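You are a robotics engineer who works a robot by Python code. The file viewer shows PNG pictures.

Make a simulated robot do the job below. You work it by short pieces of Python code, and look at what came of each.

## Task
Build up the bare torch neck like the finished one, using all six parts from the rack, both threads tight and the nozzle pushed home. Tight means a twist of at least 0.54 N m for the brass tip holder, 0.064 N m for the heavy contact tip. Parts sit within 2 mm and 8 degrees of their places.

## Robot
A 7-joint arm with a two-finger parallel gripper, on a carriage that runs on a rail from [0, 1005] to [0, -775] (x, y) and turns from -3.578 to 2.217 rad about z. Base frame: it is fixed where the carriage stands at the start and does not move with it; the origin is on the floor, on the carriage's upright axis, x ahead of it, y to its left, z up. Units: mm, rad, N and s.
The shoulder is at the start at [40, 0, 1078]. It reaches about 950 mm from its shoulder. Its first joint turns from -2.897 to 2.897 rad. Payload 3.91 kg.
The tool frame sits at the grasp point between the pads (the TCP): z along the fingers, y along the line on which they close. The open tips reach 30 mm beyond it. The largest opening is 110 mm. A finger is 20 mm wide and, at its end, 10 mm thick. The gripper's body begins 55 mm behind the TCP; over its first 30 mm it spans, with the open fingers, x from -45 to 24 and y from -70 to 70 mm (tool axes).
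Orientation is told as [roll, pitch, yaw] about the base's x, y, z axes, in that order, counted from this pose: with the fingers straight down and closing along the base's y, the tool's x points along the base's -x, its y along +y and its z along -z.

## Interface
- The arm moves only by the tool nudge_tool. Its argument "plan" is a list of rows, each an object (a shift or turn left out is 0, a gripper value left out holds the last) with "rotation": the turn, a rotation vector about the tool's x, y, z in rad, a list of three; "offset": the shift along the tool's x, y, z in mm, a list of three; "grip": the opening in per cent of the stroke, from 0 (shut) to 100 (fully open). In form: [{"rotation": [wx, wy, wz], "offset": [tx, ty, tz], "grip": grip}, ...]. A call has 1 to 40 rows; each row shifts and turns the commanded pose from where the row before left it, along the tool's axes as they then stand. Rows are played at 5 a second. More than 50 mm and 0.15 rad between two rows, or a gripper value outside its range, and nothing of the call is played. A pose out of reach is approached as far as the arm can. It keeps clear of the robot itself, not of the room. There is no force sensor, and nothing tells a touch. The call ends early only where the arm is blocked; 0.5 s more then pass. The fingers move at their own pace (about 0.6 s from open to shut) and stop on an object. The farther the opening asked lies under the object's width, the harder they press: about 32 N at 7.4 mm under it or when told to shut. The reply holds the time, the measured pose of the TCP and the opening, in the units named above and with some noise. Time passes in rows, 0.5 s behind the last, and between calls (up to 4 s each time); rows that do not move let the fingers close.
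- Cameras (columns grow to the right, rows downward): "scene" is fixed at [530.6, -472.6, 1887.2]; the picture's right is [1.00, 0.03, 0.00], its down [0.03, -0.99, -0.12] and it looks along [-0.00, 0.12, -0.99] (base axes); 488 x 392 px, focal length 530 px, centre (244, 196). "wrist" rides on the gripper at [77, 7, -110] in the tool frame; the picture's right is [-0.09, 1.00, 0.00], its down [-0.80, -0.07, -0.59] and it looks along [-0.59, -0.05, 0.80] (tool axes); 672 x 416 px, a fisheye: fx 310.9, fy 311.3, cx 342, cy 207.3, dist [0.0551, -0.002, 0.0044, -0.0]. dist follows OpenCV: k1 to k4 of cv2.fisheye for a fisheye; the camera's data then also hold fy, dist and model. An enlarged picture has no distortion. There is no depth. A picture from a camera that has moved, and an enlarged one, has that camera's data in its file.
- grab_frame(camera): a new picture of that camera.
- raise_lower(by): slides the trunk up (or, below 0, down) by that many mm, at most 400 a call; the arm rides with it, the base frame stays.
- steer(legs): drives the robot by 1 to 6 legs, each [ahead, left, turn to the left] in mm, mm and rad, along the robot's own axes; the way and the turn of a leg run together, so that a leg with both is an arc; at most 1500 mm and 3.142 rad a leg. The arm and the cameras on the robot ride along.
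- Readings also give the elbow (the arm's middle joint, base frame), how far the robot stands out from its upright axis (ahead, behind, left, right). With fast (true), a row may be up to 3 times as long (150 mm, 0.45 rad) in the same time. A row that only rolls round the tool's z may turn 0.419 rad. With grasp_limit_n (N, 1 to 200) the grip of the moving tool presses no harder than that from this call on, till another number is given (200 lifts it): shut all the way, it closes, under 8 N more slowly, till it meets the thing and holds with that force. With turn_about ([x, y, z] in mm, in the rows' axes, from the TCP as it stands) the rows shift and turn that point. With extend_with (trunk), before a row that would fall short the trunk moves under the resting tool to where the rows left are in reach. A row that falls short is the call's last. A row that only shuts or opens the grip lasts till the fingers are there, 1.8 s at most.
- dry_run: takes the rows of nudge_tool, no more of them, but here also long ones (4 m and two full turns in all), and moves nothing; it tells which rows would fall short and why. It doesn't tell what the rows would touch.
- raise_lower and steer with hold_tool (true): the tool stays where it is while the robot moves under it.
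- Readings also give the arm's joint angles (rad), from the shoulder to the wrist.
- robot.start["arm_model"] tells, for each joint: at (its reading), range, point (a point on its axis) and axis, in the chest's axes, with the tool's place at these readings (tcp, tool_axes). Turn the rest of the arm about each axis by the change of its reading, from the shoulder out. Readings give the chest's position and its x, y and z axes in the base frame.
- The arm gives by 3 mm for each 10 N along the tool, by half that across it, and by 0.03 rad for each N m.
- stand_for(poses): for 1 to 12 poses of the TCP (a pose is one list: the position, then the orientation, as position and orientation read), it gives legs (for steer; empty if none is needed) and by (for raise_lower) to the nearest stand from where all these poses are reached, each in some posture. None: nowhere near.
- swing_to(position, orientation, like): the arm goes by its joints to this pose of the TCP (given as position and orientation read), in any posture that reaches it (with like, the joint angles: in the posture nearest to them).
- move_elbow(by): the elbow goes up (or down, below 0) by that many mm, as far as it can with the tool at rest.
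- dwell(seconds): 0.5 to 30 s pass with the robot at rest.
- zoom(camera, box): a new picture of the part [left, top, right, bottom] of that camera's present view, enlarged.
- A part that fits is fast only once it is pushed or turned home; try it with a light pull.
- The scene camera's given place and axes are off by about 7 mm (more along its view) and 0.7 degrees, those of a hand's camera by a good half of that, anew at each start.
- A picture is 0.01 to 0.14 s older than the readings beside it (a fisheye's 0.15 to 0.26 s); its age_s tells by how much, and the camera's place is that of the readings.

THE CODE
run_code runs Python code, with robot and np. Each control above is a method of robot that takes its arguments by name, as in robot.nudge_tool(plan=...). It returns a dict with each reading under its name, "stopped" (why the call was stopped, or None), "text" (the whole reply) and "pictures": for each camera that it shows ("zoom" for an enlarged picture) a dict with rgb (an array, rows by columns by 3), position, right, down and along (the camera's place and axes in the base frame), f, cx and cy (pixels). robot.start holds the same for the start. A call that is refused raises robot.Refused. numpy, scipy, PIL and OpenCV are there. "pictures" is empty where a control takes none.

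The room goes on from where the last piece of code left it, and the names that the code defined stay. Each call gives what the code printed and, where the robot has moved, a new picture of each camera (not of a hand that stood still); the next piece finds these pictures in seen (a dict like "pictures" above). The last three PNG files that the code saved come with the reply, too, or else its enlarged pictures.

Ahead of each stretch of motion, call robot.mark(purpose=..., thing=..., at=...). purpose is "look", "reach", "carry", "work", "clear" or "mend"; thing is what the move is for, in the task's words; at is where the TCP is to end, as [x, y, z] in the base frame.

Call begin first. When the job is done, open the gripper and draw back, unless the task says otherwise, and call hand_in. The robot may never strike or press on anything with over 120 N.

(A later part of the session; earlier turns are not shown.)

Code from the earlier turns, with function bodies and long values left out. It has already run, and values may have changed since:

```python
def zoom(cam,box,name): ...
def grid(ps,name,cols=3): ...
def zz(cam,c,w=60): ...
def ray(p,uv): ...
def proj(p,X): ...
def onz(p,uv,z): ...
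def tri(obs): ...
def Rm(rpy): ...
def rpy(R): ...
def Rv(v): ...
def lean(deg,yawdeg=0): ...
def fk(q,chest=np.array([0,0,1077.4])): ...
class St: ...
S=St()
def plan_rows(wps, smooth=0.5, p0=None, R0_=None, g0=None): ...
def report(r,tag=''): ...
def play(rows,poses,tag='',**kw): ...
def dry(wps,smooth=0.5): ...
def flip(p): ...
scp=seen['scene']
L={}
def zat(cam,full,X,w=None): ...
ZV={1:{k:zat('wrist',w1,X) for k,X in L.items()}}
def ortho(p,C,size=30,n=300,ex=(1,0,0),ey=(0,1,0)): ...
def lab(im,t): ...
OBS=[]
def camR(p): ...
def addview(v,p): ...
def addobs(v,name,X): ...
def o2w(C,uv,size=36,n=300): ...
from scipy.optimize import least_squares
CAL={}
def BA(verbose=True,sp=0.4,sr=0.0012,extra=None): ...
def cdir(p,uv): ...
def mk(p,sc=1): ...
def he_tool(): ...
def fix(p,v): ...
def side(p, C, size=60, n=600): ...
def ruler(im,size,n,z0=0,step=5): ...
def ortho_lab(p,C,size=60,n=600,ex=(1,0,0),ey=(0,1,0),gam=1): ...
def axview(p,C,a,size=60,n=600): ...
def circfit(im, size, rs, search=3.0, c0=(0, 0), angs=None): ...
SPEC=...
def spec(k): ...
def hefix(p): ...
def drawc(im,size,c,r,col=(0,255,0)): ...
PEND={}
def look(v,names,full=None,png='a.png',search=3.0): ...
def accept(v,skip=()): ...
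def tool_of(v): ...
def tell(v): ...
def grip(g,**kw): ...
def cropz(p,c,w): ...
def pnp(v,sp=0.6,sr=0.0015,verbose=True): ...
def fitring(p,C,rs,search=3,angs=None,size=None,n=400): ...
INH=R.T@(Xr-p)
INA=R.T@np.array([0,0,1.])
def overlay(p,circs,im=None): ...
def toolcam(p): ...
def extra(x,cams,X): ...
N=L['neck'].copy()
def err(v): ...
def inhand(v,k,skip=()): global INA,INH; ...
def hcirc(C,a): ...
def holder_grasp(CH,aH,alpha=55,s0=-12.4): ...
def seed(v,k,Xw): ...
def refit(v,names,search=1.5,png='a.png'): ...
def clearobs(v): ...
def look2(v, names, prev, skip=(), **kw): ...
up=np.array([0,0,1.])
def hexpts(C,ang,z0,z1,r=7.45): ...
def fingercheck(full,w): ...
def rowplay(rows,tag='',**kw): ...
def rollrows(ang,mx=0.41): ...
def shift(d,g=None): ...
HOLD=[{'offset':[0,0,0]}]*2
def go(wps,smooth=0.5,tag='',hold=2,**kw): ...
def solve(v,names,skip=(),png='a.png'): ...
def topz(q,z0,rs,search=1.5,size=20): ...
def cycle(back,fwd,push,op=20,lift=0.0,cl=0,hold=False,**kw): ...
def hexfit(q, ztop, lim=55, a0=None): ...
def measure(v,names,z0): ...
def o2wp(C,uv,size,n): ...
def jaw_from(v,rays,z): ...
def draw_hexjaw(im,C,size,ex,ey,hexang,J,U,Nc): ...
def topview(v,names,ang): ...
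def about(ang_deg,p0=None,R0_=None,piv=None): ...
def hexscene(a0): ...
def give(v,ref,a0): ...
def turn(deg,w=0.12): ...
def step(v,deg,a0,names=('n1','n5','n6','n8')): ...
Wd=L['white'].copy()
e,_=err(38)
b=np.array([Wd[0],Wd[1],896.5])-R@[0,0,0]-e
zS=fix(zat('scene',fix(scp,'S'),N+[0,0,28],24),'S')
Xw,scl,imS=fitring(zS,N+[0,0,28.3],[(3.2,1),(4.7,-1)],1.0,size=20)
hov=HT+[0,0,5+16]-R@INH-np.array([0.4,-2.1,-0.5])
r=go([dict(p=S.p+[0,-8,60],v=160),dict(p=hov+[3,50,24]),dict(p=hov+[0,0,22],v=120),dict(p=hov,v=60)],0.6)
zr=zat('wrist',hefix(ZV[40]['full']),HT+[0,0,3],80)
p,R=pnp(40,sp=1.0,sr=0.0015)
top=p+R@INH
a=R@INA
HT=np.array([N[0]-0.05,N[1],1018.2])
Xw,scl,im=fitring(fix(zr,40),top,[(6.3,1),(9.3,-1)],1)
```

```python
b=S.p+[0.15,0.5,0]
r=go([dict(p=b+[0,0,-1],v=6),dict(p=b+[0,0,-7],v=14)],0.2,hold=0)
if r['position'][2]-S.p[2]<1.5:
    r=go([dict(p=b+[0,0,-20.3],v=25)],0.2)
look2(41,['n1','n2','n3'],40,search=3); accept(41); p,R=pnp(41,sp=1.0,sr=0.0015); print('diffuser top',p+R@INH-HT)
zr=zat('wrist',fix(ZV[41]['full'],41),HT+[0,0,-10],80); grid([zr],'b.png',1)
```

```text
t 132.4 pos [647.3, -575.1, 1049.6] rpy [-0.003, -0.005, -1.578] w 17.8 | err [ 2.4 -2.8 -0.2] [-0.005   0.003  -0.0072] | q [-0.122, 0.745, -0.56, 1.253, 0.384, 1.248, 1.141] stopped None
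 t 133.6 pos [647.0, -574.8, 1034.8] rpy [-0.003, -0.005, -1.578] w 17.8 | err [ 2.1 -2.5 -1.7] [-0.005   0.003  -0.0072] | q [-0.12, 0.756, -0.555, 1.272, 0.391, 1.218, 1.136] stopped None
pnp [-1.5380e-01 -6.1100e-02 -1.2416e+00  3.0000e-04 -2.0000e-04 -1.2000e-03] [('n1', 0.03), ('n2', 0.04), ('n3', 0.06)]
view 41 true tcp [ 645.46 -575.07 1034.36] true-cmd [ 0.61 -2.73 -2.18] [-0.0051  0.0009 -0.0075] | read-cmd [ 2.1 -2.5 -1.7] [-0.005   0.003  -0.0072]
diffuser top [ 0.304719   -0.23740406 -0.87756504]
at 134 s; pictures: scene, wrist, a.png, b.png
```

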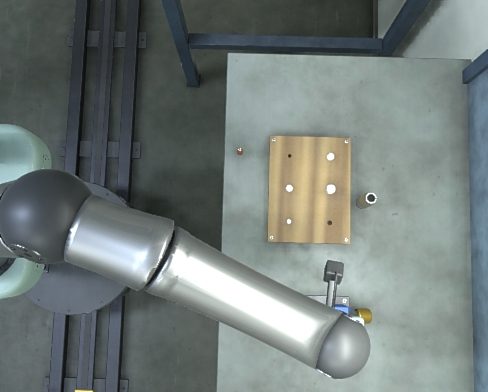

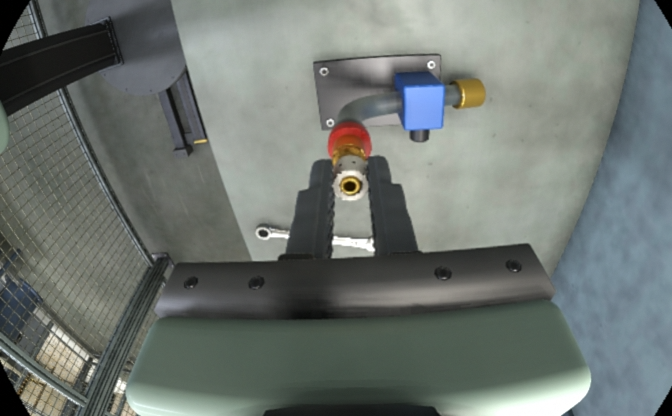

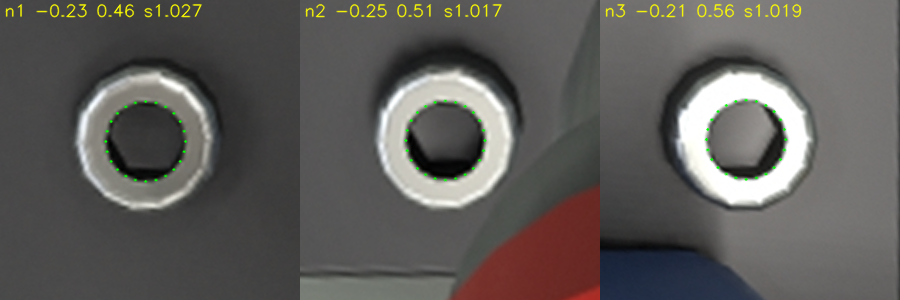

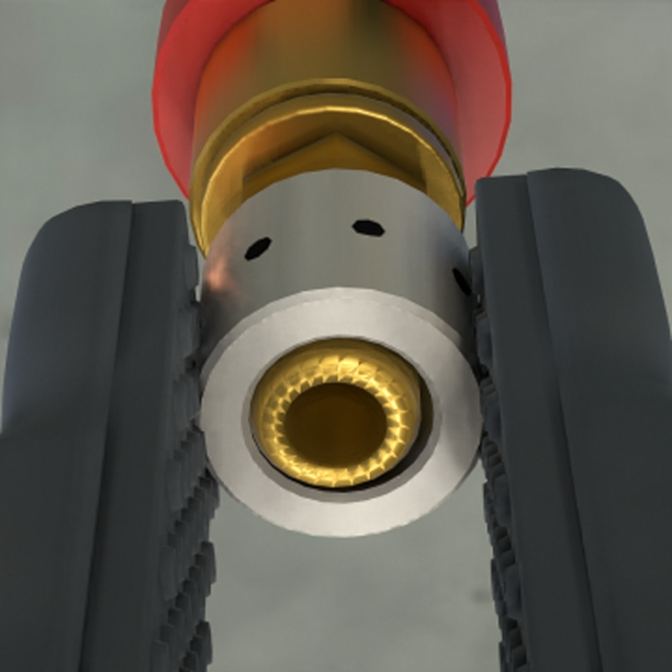

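```python
Tp=L['tip'].copy(); Rt_=lean(0,15); e1=np.array([1.2,-1.3,-1.2])
pre=np.array([Tp[0],Tp[1],928.])-e1
wp=[dict(p=S.p+[0,0,32],v=110),dict(p=S.p+[-25,60,36],R=lean(0,-70)),dict(p=pre+[3,-10,35],R=lean(0,10),g=30),dict(p=pre,R=Rt_,v=80)]
r=dry(wp+[dict(p=pre-[0,0,40])])
if 'every row' in r['text']:
    robot.mark(purpose='clear',thing='white gas diffuser',at=[645.2,-574.7,1066.0])
    grip(29,grasp_limit_n=200)
    robot.mark(purpose='reach',thing='heavy contact tip',at=[float(Tp[0]),float(Tp[1]),888.5])
    r=go(wp,0.7)
    look(42,['tip','b1','b4','n1','n2','h1'],search=3.5)
    zt=zat('wrist',hefix(ZV[42]['full']),Tp-[0,0,18],80); grid([mk(zt)],'b.png',1)
```

```text
21 every row is in reach
grip t 134.2 pos [646.9, -574.8, 1034.8] rpy [-0.003, -0.005, -1.578] w 31.6 | err [ 2.  -2.5 -1.7] [-0.005   0.003  -0.0072] | q [-0.12, 0.756, -0.555, 1.272, 0.391, 1.218, 1.136] stopped None
 t 138.9 pos [517.7, -264.1, 926.6] rpy [-0.005, 0.0, 0.253] w 32.8 | err [ 1.9 -1.3 -2.6] [-0.0048 -0.0013 -0.0088] | q [-0.454, 0.593, -0.106, 1.81, 0.084, 0.744, 0.049] stopped None
at 139 s; pictures: scene, wrist, a.png, b.png
```

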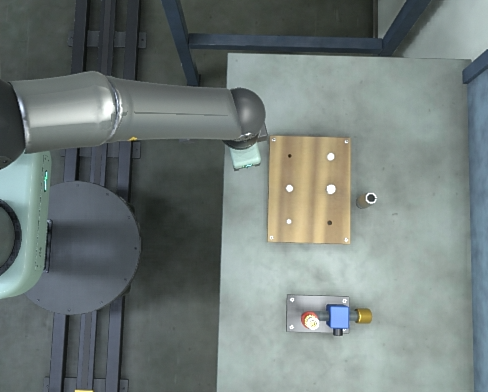

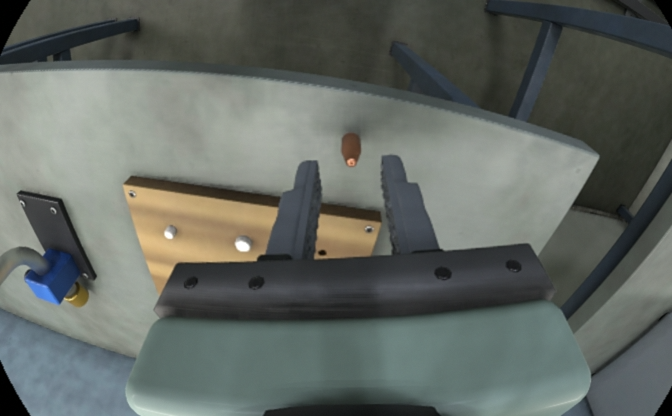

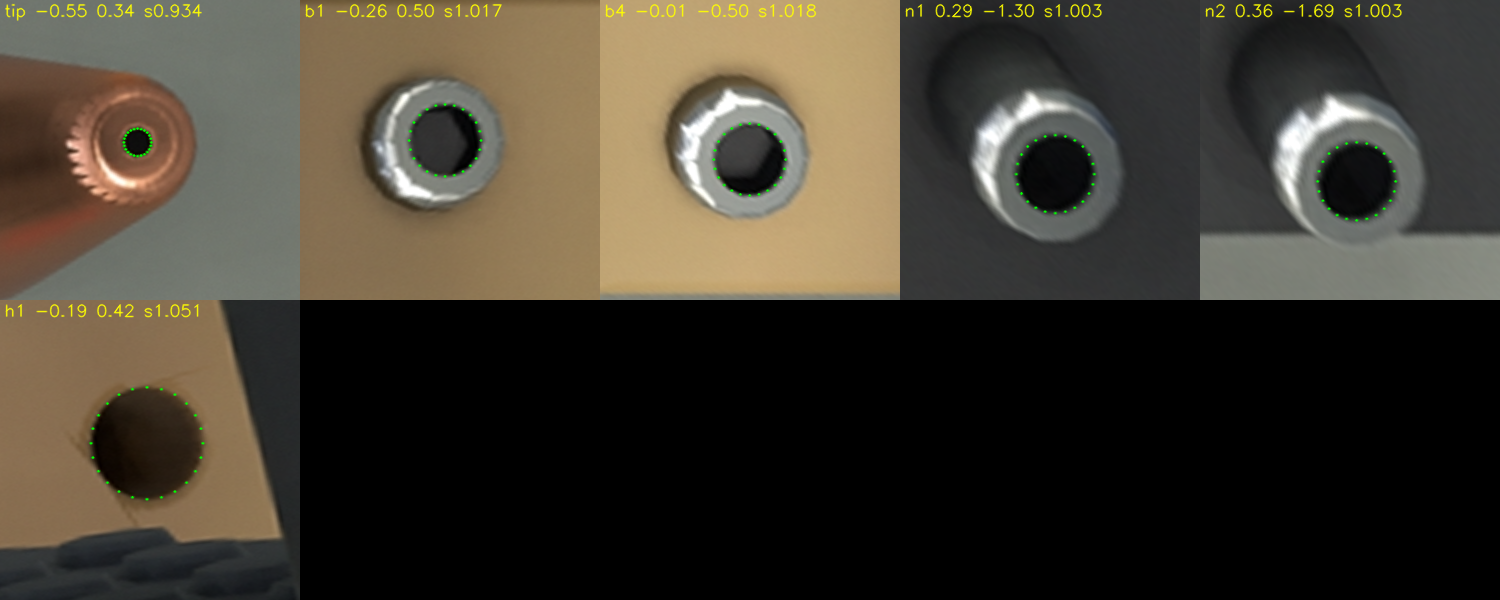

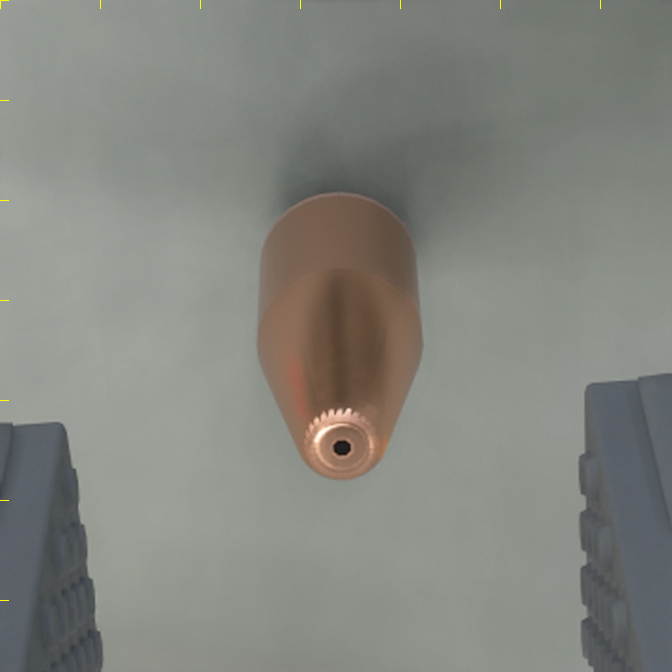

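```python
accept(42); p,R=pnp(42,sp=1.5,sr=0.002); e,dR=err(42)
def tipc(T,a=up): return [(T-a*z_,r_,a) for z_,r_ in [(0,0.65),(16,6.25),(31,6.25)]]
b=np.array([Tp[0],Tp[1],888.6])-e; b[:2]-=(R@[0,0,24])[:2]; print(b-S.p)
r=go([dict(p=b+[0,0,25],v=50),dict(p=b,v=45,g=24)],0.4)
look2(43,['tip','b1','b4','n1','n2'],42,search=2); accept(43,skip=('b1',)); p,R=pnp(43,sp=1.5,sr=0.002)
print('tip in tool',R.T@(Tp-[0,0,23]-p))
zt=zat('wrist',fix(ZV[43]['full'],43),Tp-[0,0,18],80); grid([overlay(fix(zt,43),tipc(Tp))],'b.png',1)
```

```text
pnp [ 9.810e-01 -3.932e-01 -8.254e-01  9.000e-04  1.000e-04 -5.000e-04] [('tip', 0.04), ('b1', 0.04), ('b4', 0.06), ('n1', 0.03), ('n2', 0.03), ('h1', 0.07)]
view 42 true tcp [ 518.7  -264.4   925.77] true-cmd [ 2.95 -1.63 -3.43] [-0.0032  0.0008 -0.0066] | read-cmd [ 1.9 -1.3 -2.6] [-0.0048 -0.0013 -0.0088]
[ -1.73017027   0.40973421 -37.17159051]
 t 140.8 pos [516.5, -264.9, 888.8] rpy [-0.005, 0.002, 0.253] w 27.1 | err [ 2.5 -2.5 -3.2] [-0.0053  0.0007 -0.0088] | q [-0.449, 0.658, -0.098, 1.824, 0.091, 0.665, 0.045] stopped None
pnp [ 6.5110e-01 -4.8300e-02 -1.1084e+00  1.4000e-03  8.0000e-04 -4.0000e-04] [('tip', 0.01), ('b4', 0.03), ('n1', 0.02)]
view 43 true tcp [ 516.99 -264.31  888.86] true-cmd [ 2.97 -1.95 -3.17] [-0.0035  0.0025 -0.0068] | read-cmd [ 2.5 -2.5 -3.2] [-0.0053  0.0007 -0.0088]
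tip in tool [-0.10539071  0.30635017 24.64410728]
at 141 s; pictures: scene, wrist, a.png, b.png
```

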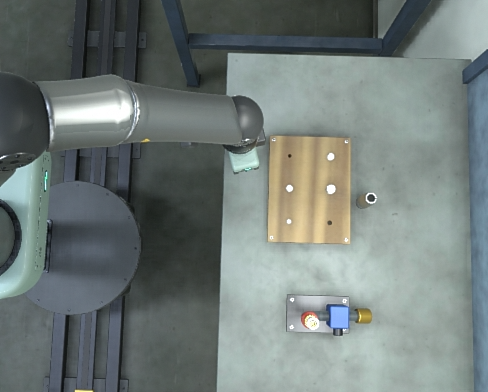

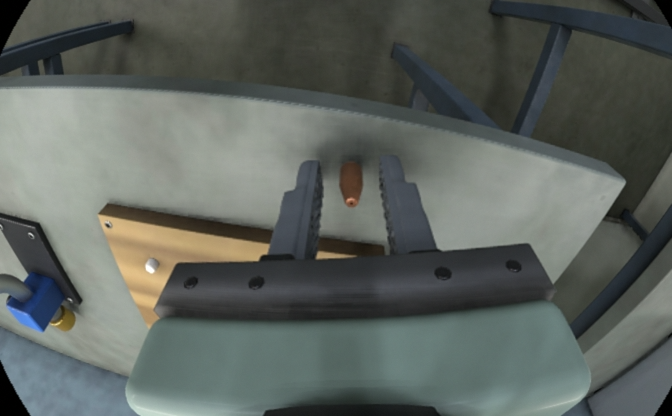

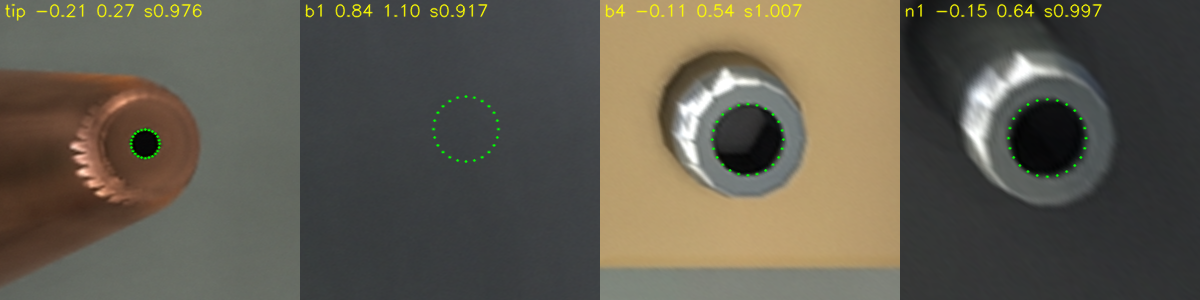

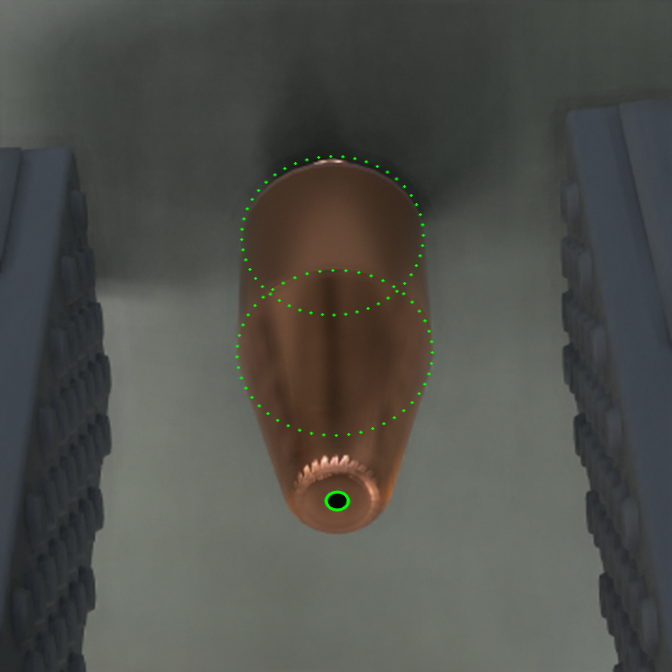

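```python
r=rowplay([{'grip':0}]+HOLD[:1])
look2(44,['tip','b4','n1'],43,search=2)
accept(44,skip=('tip',)); 
e,dR=err(43); c,Rt=he_tool(); R=dR@S.R; p=S.p+e
# pose from the two fixed screws, kept near the pose before closing
o0,R0c=CAL['cams'][43]; ob=[(n,d) for vv,n,d in OBS if vv==44]
def res(x): return list(x[:3]/0.2)+list(x[3:]/0.002)+[t for n,d in ob for t in np.cross(L[n]-o0-x[:3],Rv(x[3:])@R0c@d)/0.08]
x=least_squares(res,np.zeros(6),x_scale=[1,1,1,.003,.003,.003]).x; CAL['cams'][44]=(o0+x[:3],Rv(x[3:])@R0c); print(np.round(x,4)); p,R=tell(44)
o,Rc=CAL['cams'][44]; d=Rc@PEND[44]['tip']; Xr=o+d*(Tp[2]-o[2])/d[2]; INH=R.T@(Xr-p); INA=R.T@up; print(Xr-Tp,INH,INA)
zt=zat('wrist',fix(ZV[44]['full'],44),Tp-[0,0,18],80)
def tipc(T,a=up): return [(T-a*z_,r_,a) for z_,r_ in [(0,0.65),(16,6.25),(30.3,6.25)]]
grid([overlay(fix(zt,44),tipc(Xr))],'b.png',1)
```

```text
t 141.6 pos [516.6, -264.9, 888.8] rpy [-0.005, 0.002, 0.253] w 11.5 | err [ 2.6 -2.5 -3.2] [-0.0053  0.0007 -0.0088] | q [-0.449, 0.658, -0.098, 1.824, 0.091, 0.665, 0.045] stopped None
[ 0.0113 -0.0576  0.0289 -0.0003 -0.0003  0.0001]
view 44 true tcp [ 517.03 -264.4   888.9 ] true-cmd [ 3.01 -2.04 -3.12] [-0.0038  0.0022 -0.0068] | read-cmd [ 2.6 -2.5 -3.2] [-0.0053  0.0007 -0.0088]
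[-0.01936214 -0.37117567  0.        ] [ 0.10371149 -0.00876414  1.69385175] [ 0.00310305 -0.00315573 -0.99999021]
at 142 s; pictures: scene, wrist, a.png, b.png
```

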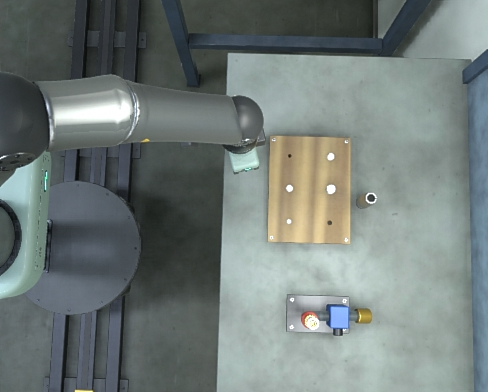

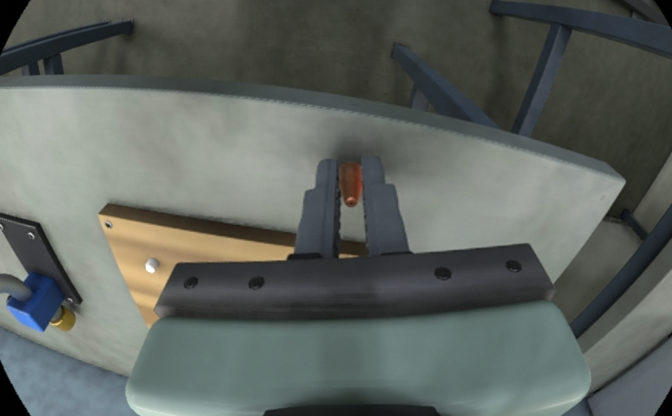

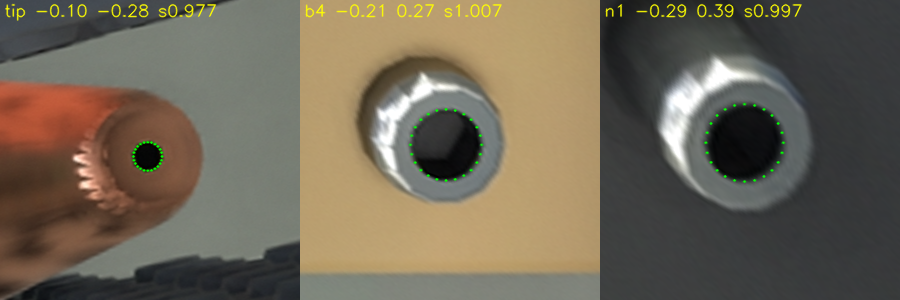

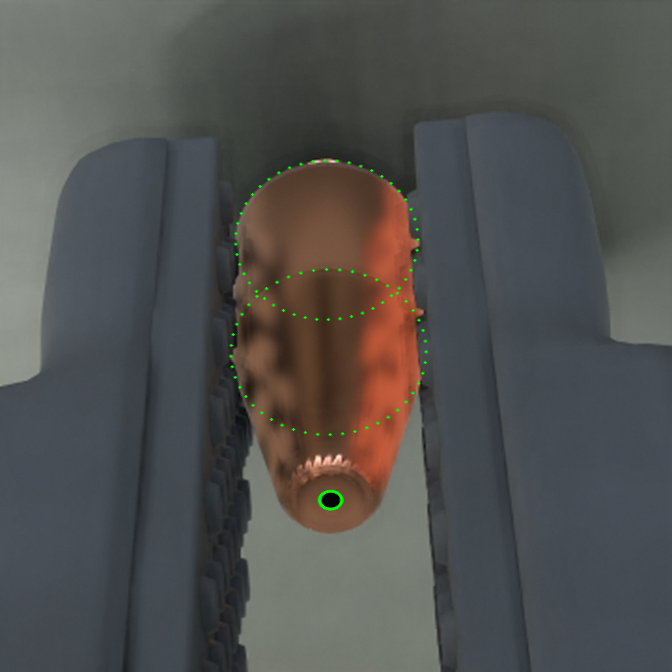

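```python
INA=np.array([0.003,0,-1.]); HTIP=38.6
Rh=Rv([0.004,-0.001,0])@lean(0,150)
hov=HT+[0,0,5+HTIP]-Rh@INH-np.array([0.7,-2.1,-1.2]); print(hov)
wp=[dict(p=S.p+[3,-5,55],R=lean(0,22),v=150),dict(p=hov+[-15,35,28],R=lean(0,138)),dict(p=hov+[0,0,22],R=Rh,v=110),dict(p=hov,v=60)]
r=dry(wp+[dict(p=hov-[0,0,12])])
if 'every row' in r['text']:
    robot.mark(purpose='carry',thing='heavy contact tip',at=[float(x) for x in hov-[0,0,9]])
    r=go(wp,0.6,hold=3)
    look(45,['n2','n4','b3','b2','h2','nozzle'],search=3.5)
    zr=zat('wrist',hefix(ZV[45]['full']),HT+[0,0,12],80); grid([zr],'b.png',1)
```

```text
[ 644.34601005 -572.5438443  1064.69392021]
24 every row is in reach
 t 147.1 pos [647.2, -573.6, 1064.5] rpy [0.003, -0.001, 2.614] w 11.5 | err [ 2.9 -1.1 -0.2] [-0.0061  0.0034 -0.004 ] | q [0.412, 0.698, 0.365, 1.229, -0.244, 1.258, -2.665] stopped None
at 147 s; pictures: scene, wrist, a.png, b.png
```

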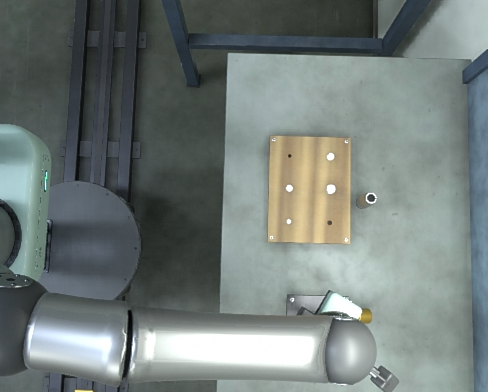

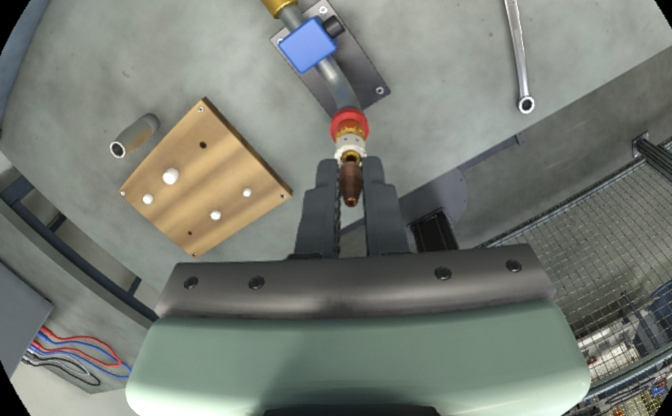

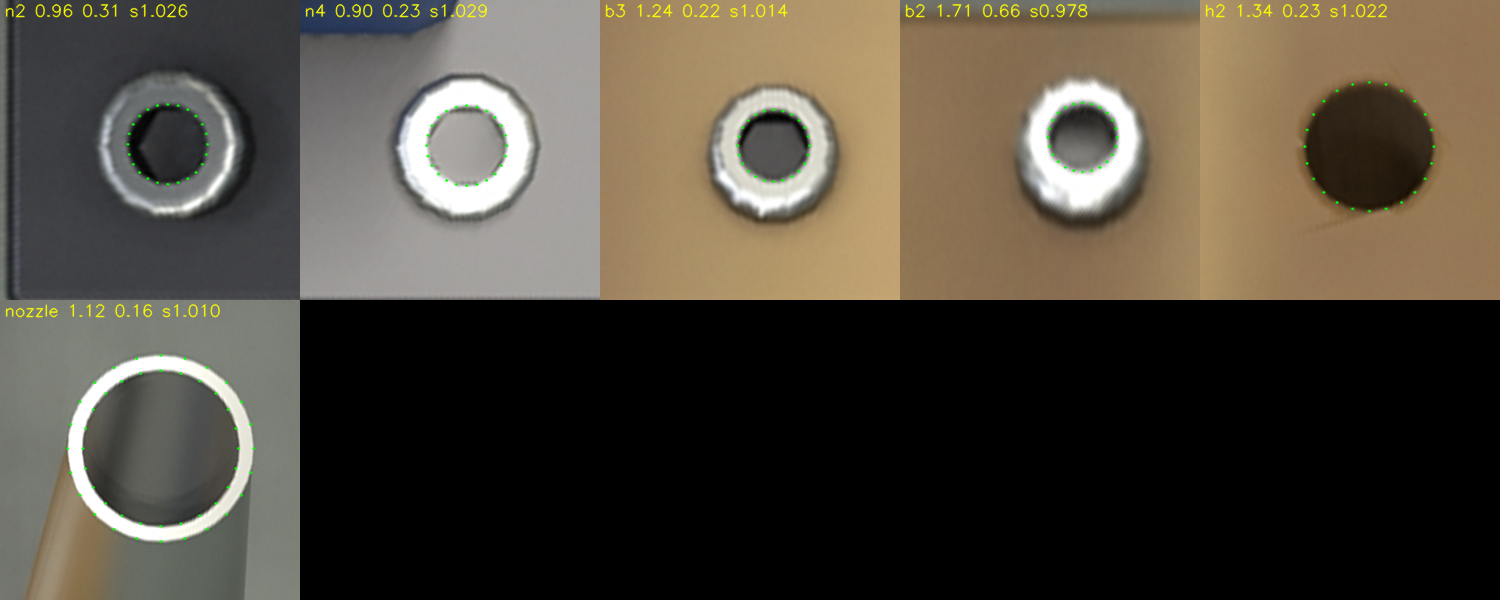

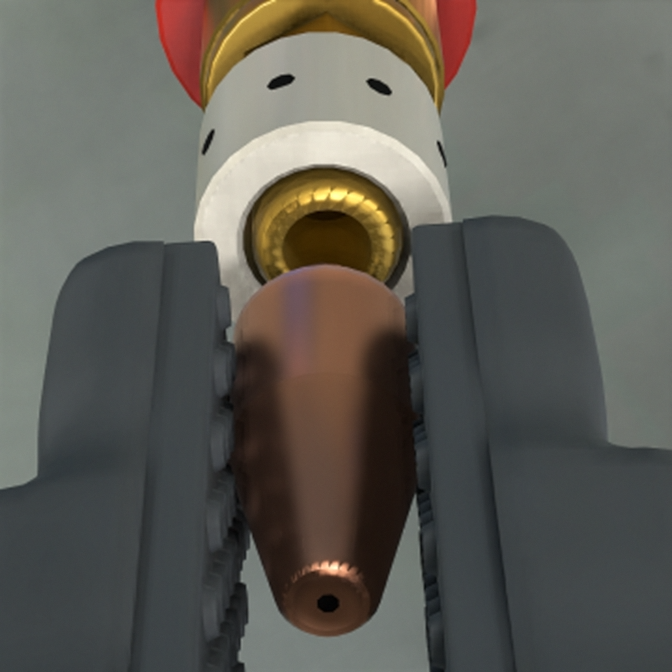

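```python
accept(45); refit(45,['n2','n4','b3','b2','h2','nozzle','b4','b1'],search=3) if False else None
p,R=pnp(45,sp=1.5,sr=0.002)
refit(45,['n2','n4','b3','b2','h2','nozzle','b4','b1','h1'],search=1); clearobs(45); accept(45); p,R=pnp(45,sp=1.5,sr=0.002)
top=p+R@INH; a=R@INA; print('stud end',top-a*HTIP-HT,'axis',a)
q=fix(zr,45); caz=np.degrees(np.arctan2(*(q['position']-N)[1::-1]))
Xw,scl,im=fitring(q,HT,[(3.3,1)],1,angs=np.arange(caz-100,caz+100,4),size=20); print('bore',Xw-HT,scl)
grid([im,overlay(q,tipc(top,a)+[(HT,3.3),(HT-[0,0,1],5.5)])],'b.png',2)
```

```text
pnp [-0.104   0.213   0.2388 -0.0013  0.0023  0.002 ] [('n2', 0.07), ('n4', 0.05), ('b3', 0.04), ('b2', 0.13), ('h2', 0.06), ('nozzle', 0.15)]
view 45 true tcp [ 645.43 -574.3  1064.06] true-cmd [ 1.08 -1.76 -0.63] [-0.0058  0.0039 -0.0027] | read-cmd [ 2.9 -1.1 -0.2] [-0.0061  0.0034 -0.004 ]
pnp [-0.0994  0.2077  0.2172 -0.0013  0.0023  0.002 ] [('n2', 0.06), ('n4', 0.07), ('b3', 0.04), ('b2', 0.13), ('h2', 0.05), ('nozzle', 0.15), ('b4', 0.07), ('b1', 0.02), ('h1', 0.04)]
view 45 true tcp [ 645.43 -574.3  1064.04] true-cmd [ 1.09 -1.76 -0.65] [-0.0058  0.0039 -0.0027] | read-cmd [ 2.9 -1.1 -0.2] [-0.0061  0.0034 -0.004 ]
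stud end [0.16952928 0.31943711 5.54688754] axis [5.49558304e-03 2.58113032e-04 9.99989366e-01]
bore [-0.14710196 -0.05703183  0.        ] 0.9969857088787926
at 147 s; pictures: a.png, b.png
```

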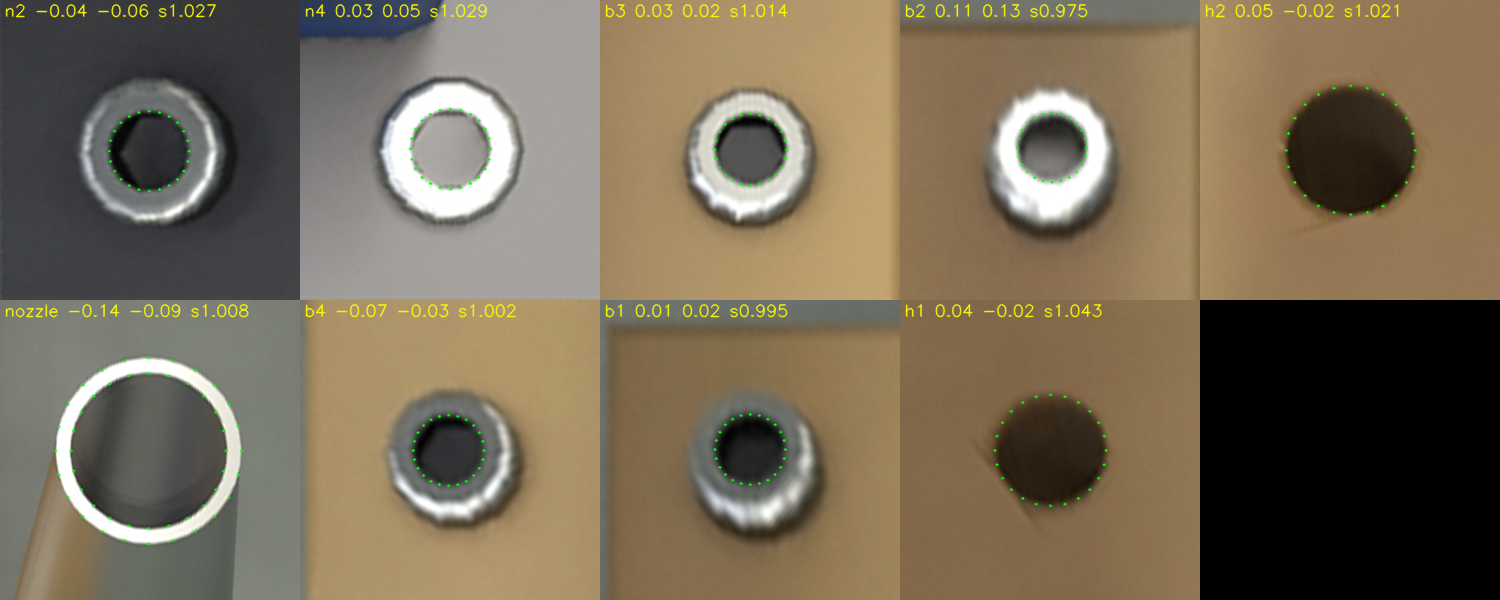

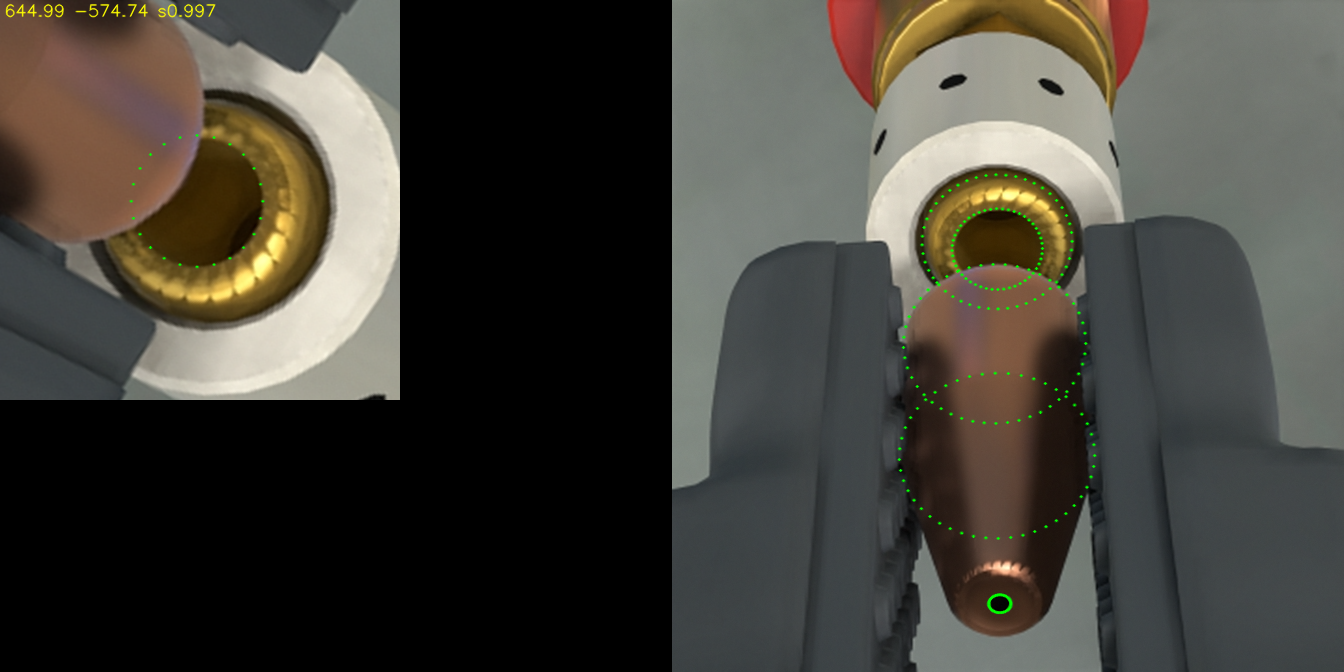

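```python
b=S.p+[-0.3,-0.35,0]
r=go([dict(p=b+[0,0,-2],v=10),dict(p=b+[0,0,-11],v=12)],0.2)
nm=['n2','n4','b3','h2','nozzle','b1','h1']
look2(46,nm,45,search=3); p,R=solve(46,nm)
top=p+R@INH; a=R@INA; print('stud end',top-a*HTIP-HT)
zr=zat('wrist',fix(ZV[46]['full'],46),HT+[0,0,10],80); grid([overlay(fix(zr,46),tipc(top,a)+[(HT-[0,0,1],9.4)])],'b.png',1)
```

```text
t 148.8 pos [645.7, -575.0, 1054.8] rpy [0.001, 0.0, 2.614] w 11.5 | err [ 1.7 -2.1  1.1] [-0.0049  0.0015 -0.004 ] | q [0.414, 0.705, 0.365, 1.244, -0.248, 1.237, -2.663] stopped None
view 46 true tcp [ 645.36 -574.79 1054.75] true-cmd [ 1.31 -1.89  1.06] [-0.0054  0.0032 -0.0026] | read-cmd [ 1.7 -2.1  1.1] [-0.0049  0.0015 -0.004 ]
pnp [-6.776e-01  7.471e-01  2.607e-01  6.000e-04  1.000e-03 -9.000e-04] [('n2', 0.08), ('n4', 0.06), ('b3', 0.1), ('h2', 0.05), ('nozzle', 0.15), ('b1', 0.06), ('h1', 0.03)]
view 46 true tcp [ 645.35 -574.79 1054.75] true-cmd [ 1.3  -1.89  1.06] [-0.0054  0.0032 -0.0026] | read-cmd [ 1.7 -2.1  1.1] [-0.0049  0.0015 -0.004 ]
stud end [ 0.11453791 -0.14532157 -3.74435833]
at 149 s; pictures: scene, wrist, a.png, b.png
```

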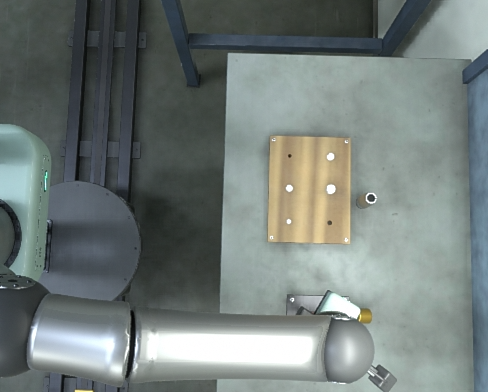

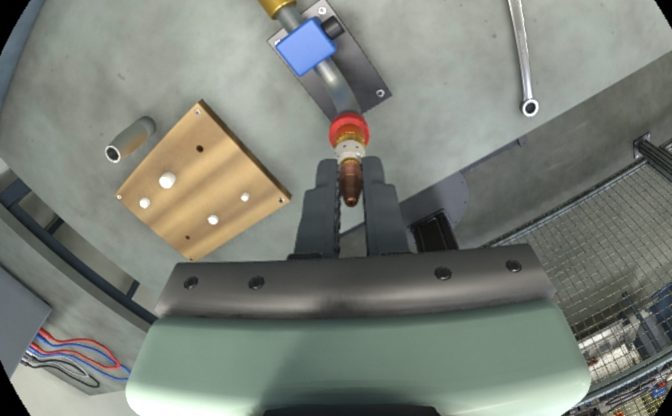

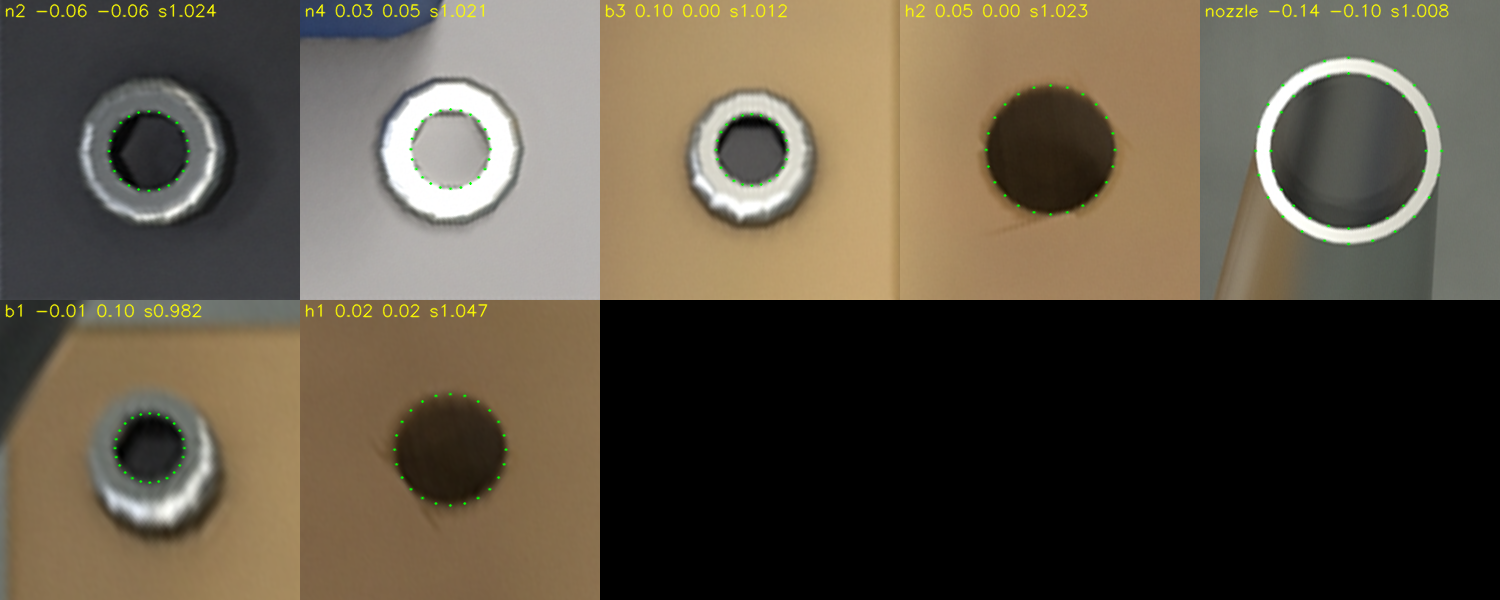

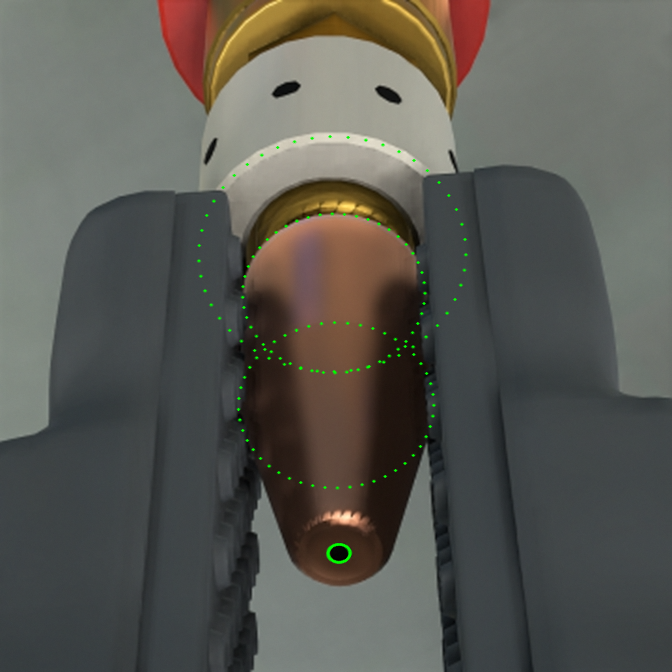

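```python
robot.mark(purpose='work',thing='heavy contact tip',at=[645.2,-574.7,1050.3])
TIPZ={46:float(top[2])}
def tipmeasure(v,z0,nm=('n1','n2','b4','b1','h2')):
    nm=list(nm); look(v,nm,search=4.5); p,R=solve(v,nm)
    zh=zat('wrist',fix(ZV[v]['full'],v),HT+[0,0,12],80); ZV[v]['zh']=zh
    o=topz(fix(zh,v),z0,SPEC['tip'],size=10); TIPZ[v]=o[0]; print('tip top',o[:3],'tcp z',p[2]); return o,zh
r=rowplay(rollrows(5.6)+HOLD+HOLD[:1])
o,zh=tipmeasure(47,1052.1); print(TIPZ)
grid([zh,o[3]],'b.png',2)
```

```text
t 152.5 pos [645.7, -574.5, 1055.7] rpy [0.0, 0.003, -2.989] w 11.5 | err [ 1.7 -1.6  2. ] [-0.0035 -0.0019 -0.007 ] | q [-0.246, 0.812, -0.819, 1.248, 0.581, 1.314, 2.436] stopped None
view 47 true tcp [ 645.04 -574.73 1053.69] true-cmd [ 1.   -1.84 -0.01] [-0.0041 -0.001  -0.0054] | read-cmd [ 1.7 -1.6  2. ] [-0.0035 -0.0019 -0.007 ]
pnp [-5.1450e-01  2.4320e-01 -1.0835e+00 -4.0000e-04  2.4000e-03  3.0000e-04] [('n1', 0.01), ('n2', 0.01), ('b4', 0.05), ('b1', 0.01), ('h2', 0.03)]
view 47 true tcp [ 645.05 -574.73 1053.69] true-cmd [ 1.01 -1.83 -0.  ] [-0.0041 -0.0009 -0.0054] | read-cmd [ 1.7 -1.6  2. ] [-0.0035 -0.0019 -0.007 ]
tip top (np.float64(1051.927203366344), array([ 0.01, -0.09]), np.float64(0.9815889376134417)) tcp z 1053.6907670255819
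{46: 1053.0553762672737, 47: np.float64(1051.927203366344)}
at 153 s; pictures: scene, wrist, a.png, b.png
```

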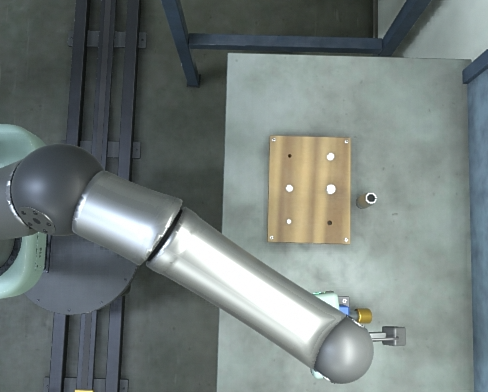

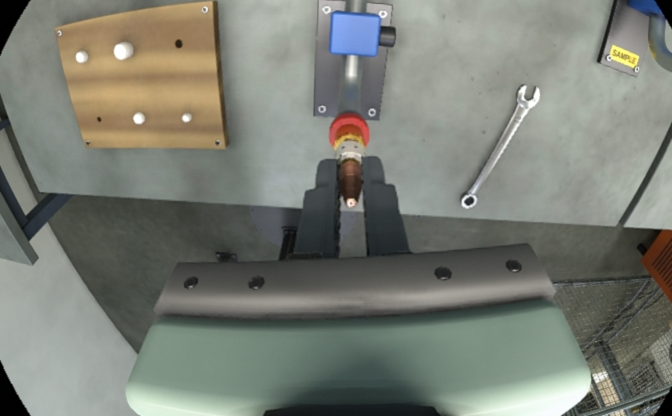

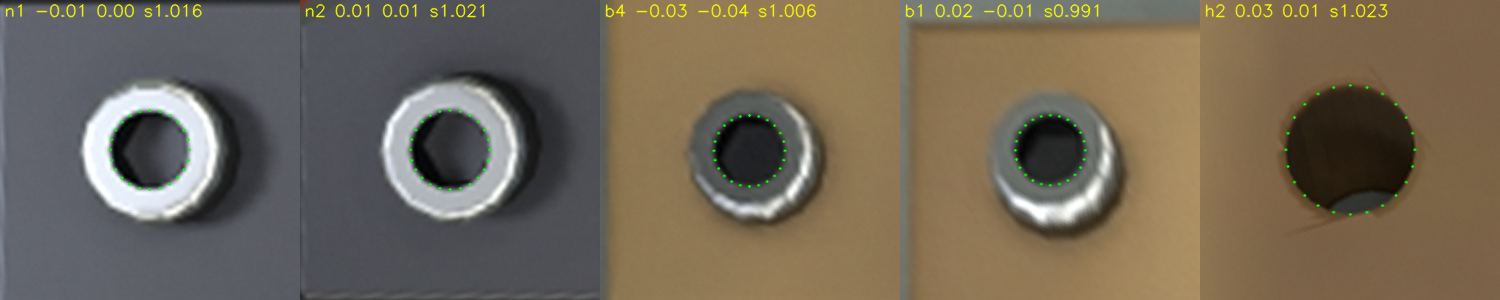

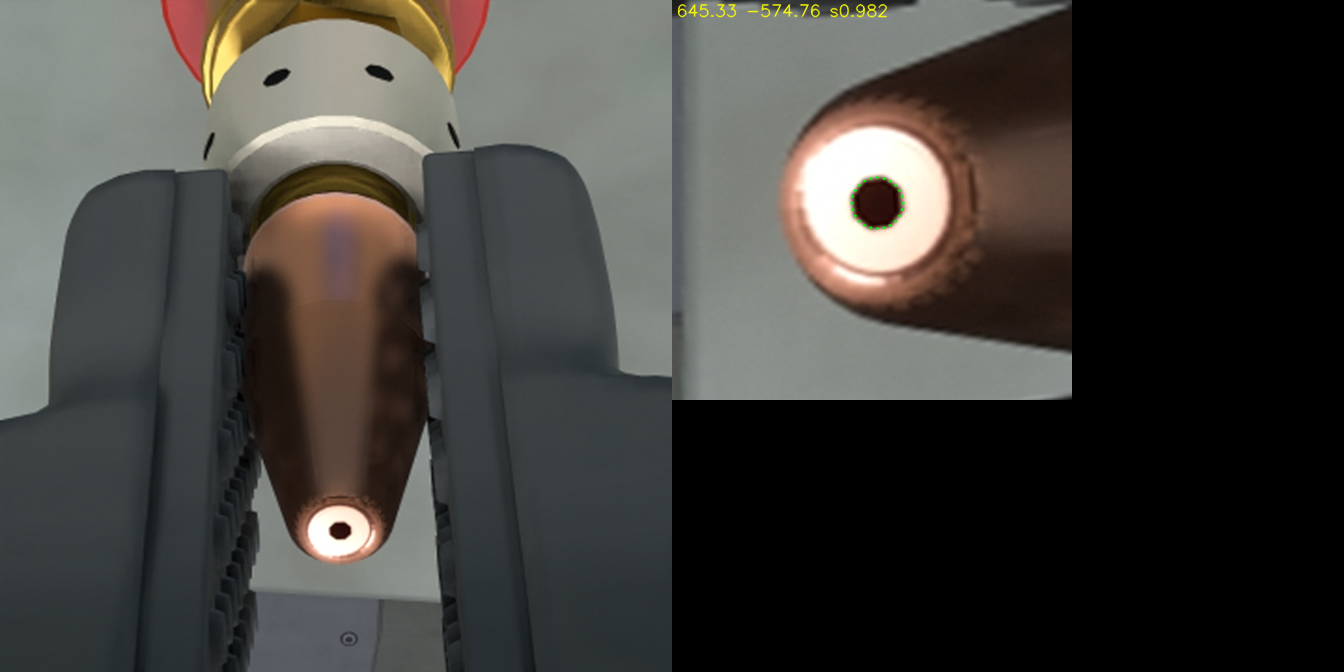

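```python
r=cycle(5.6,5.6,0.9,lift=0.6)
if not r['stopped']: r=cycle(5.6,5.6,0.9,hold=True)
o,zh=tipmeasure(48,1050.1); print(TIPZ)
grid([zh,o[3]],'b.png',2)
```

```text
t 160.5 pos [645.4, -574.7, 1054.9] rpy [0.001, 0.0, -2.99] w 11.6 | err [ 1.4 -1.8  1.5] [-0.005   0.0009 -0.008 ] | q [-0.257, 0.824, -0.843, 1.25, 0.6, 1.321, 2.426] stopped None
 t 168.5 pos [645.4, -574.6, 1054.4] rpy [0.002, 0.003, -2.988] w 11.6 | err [ 1.4 -1.7  1.9] [-0.0055 -0.0023 -0.006 ] | q [-0.251, 0.815, -0.827, 1.253, 0.588, 1.309, 2.433] stopped None
view 48 true tcp [ 644.71 -574.77 1052.23] true-cmd [ 0.66 -1.88 -0.27] [-0.0063 -0.0029 -0.0056] | read-cmd [ 1.4 -1.7  1.9] [-0.0055 -0.0023 -0.006 ]
pnp [ 7.0920e-01  6.1600e-01 -1.2959e+00 -1.2000e-03  8.0000e-04 -7.0000e-04] [('n1', 0.01), ('n2', 0.02), ('b4', 0.07), ('b1', 0.01), ('h2', 0.04)]
view 48 true tcp [ 644.7  -574.77 1052.22] true-cmd [ 0.66 -1.88 -0.27] [-0.0062 -0.0029 -0.0056] | read-cmd [ 1.4 -1.7  1.9] [-0.0055 -0.0023 -0.006 ]
tip top (np.float64(1050.2549768631902), array([ 0.02, -0.16]), np.float64(0.9869299054392595)) tcp z 1052.2233624138019
{46: 1053.0553762672737, 47: np.float64(1051.927203366344), 48: np.float64(1050.2549768631902)}
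at 169 s; pictures: scene, wrist, a.png, b.png
```

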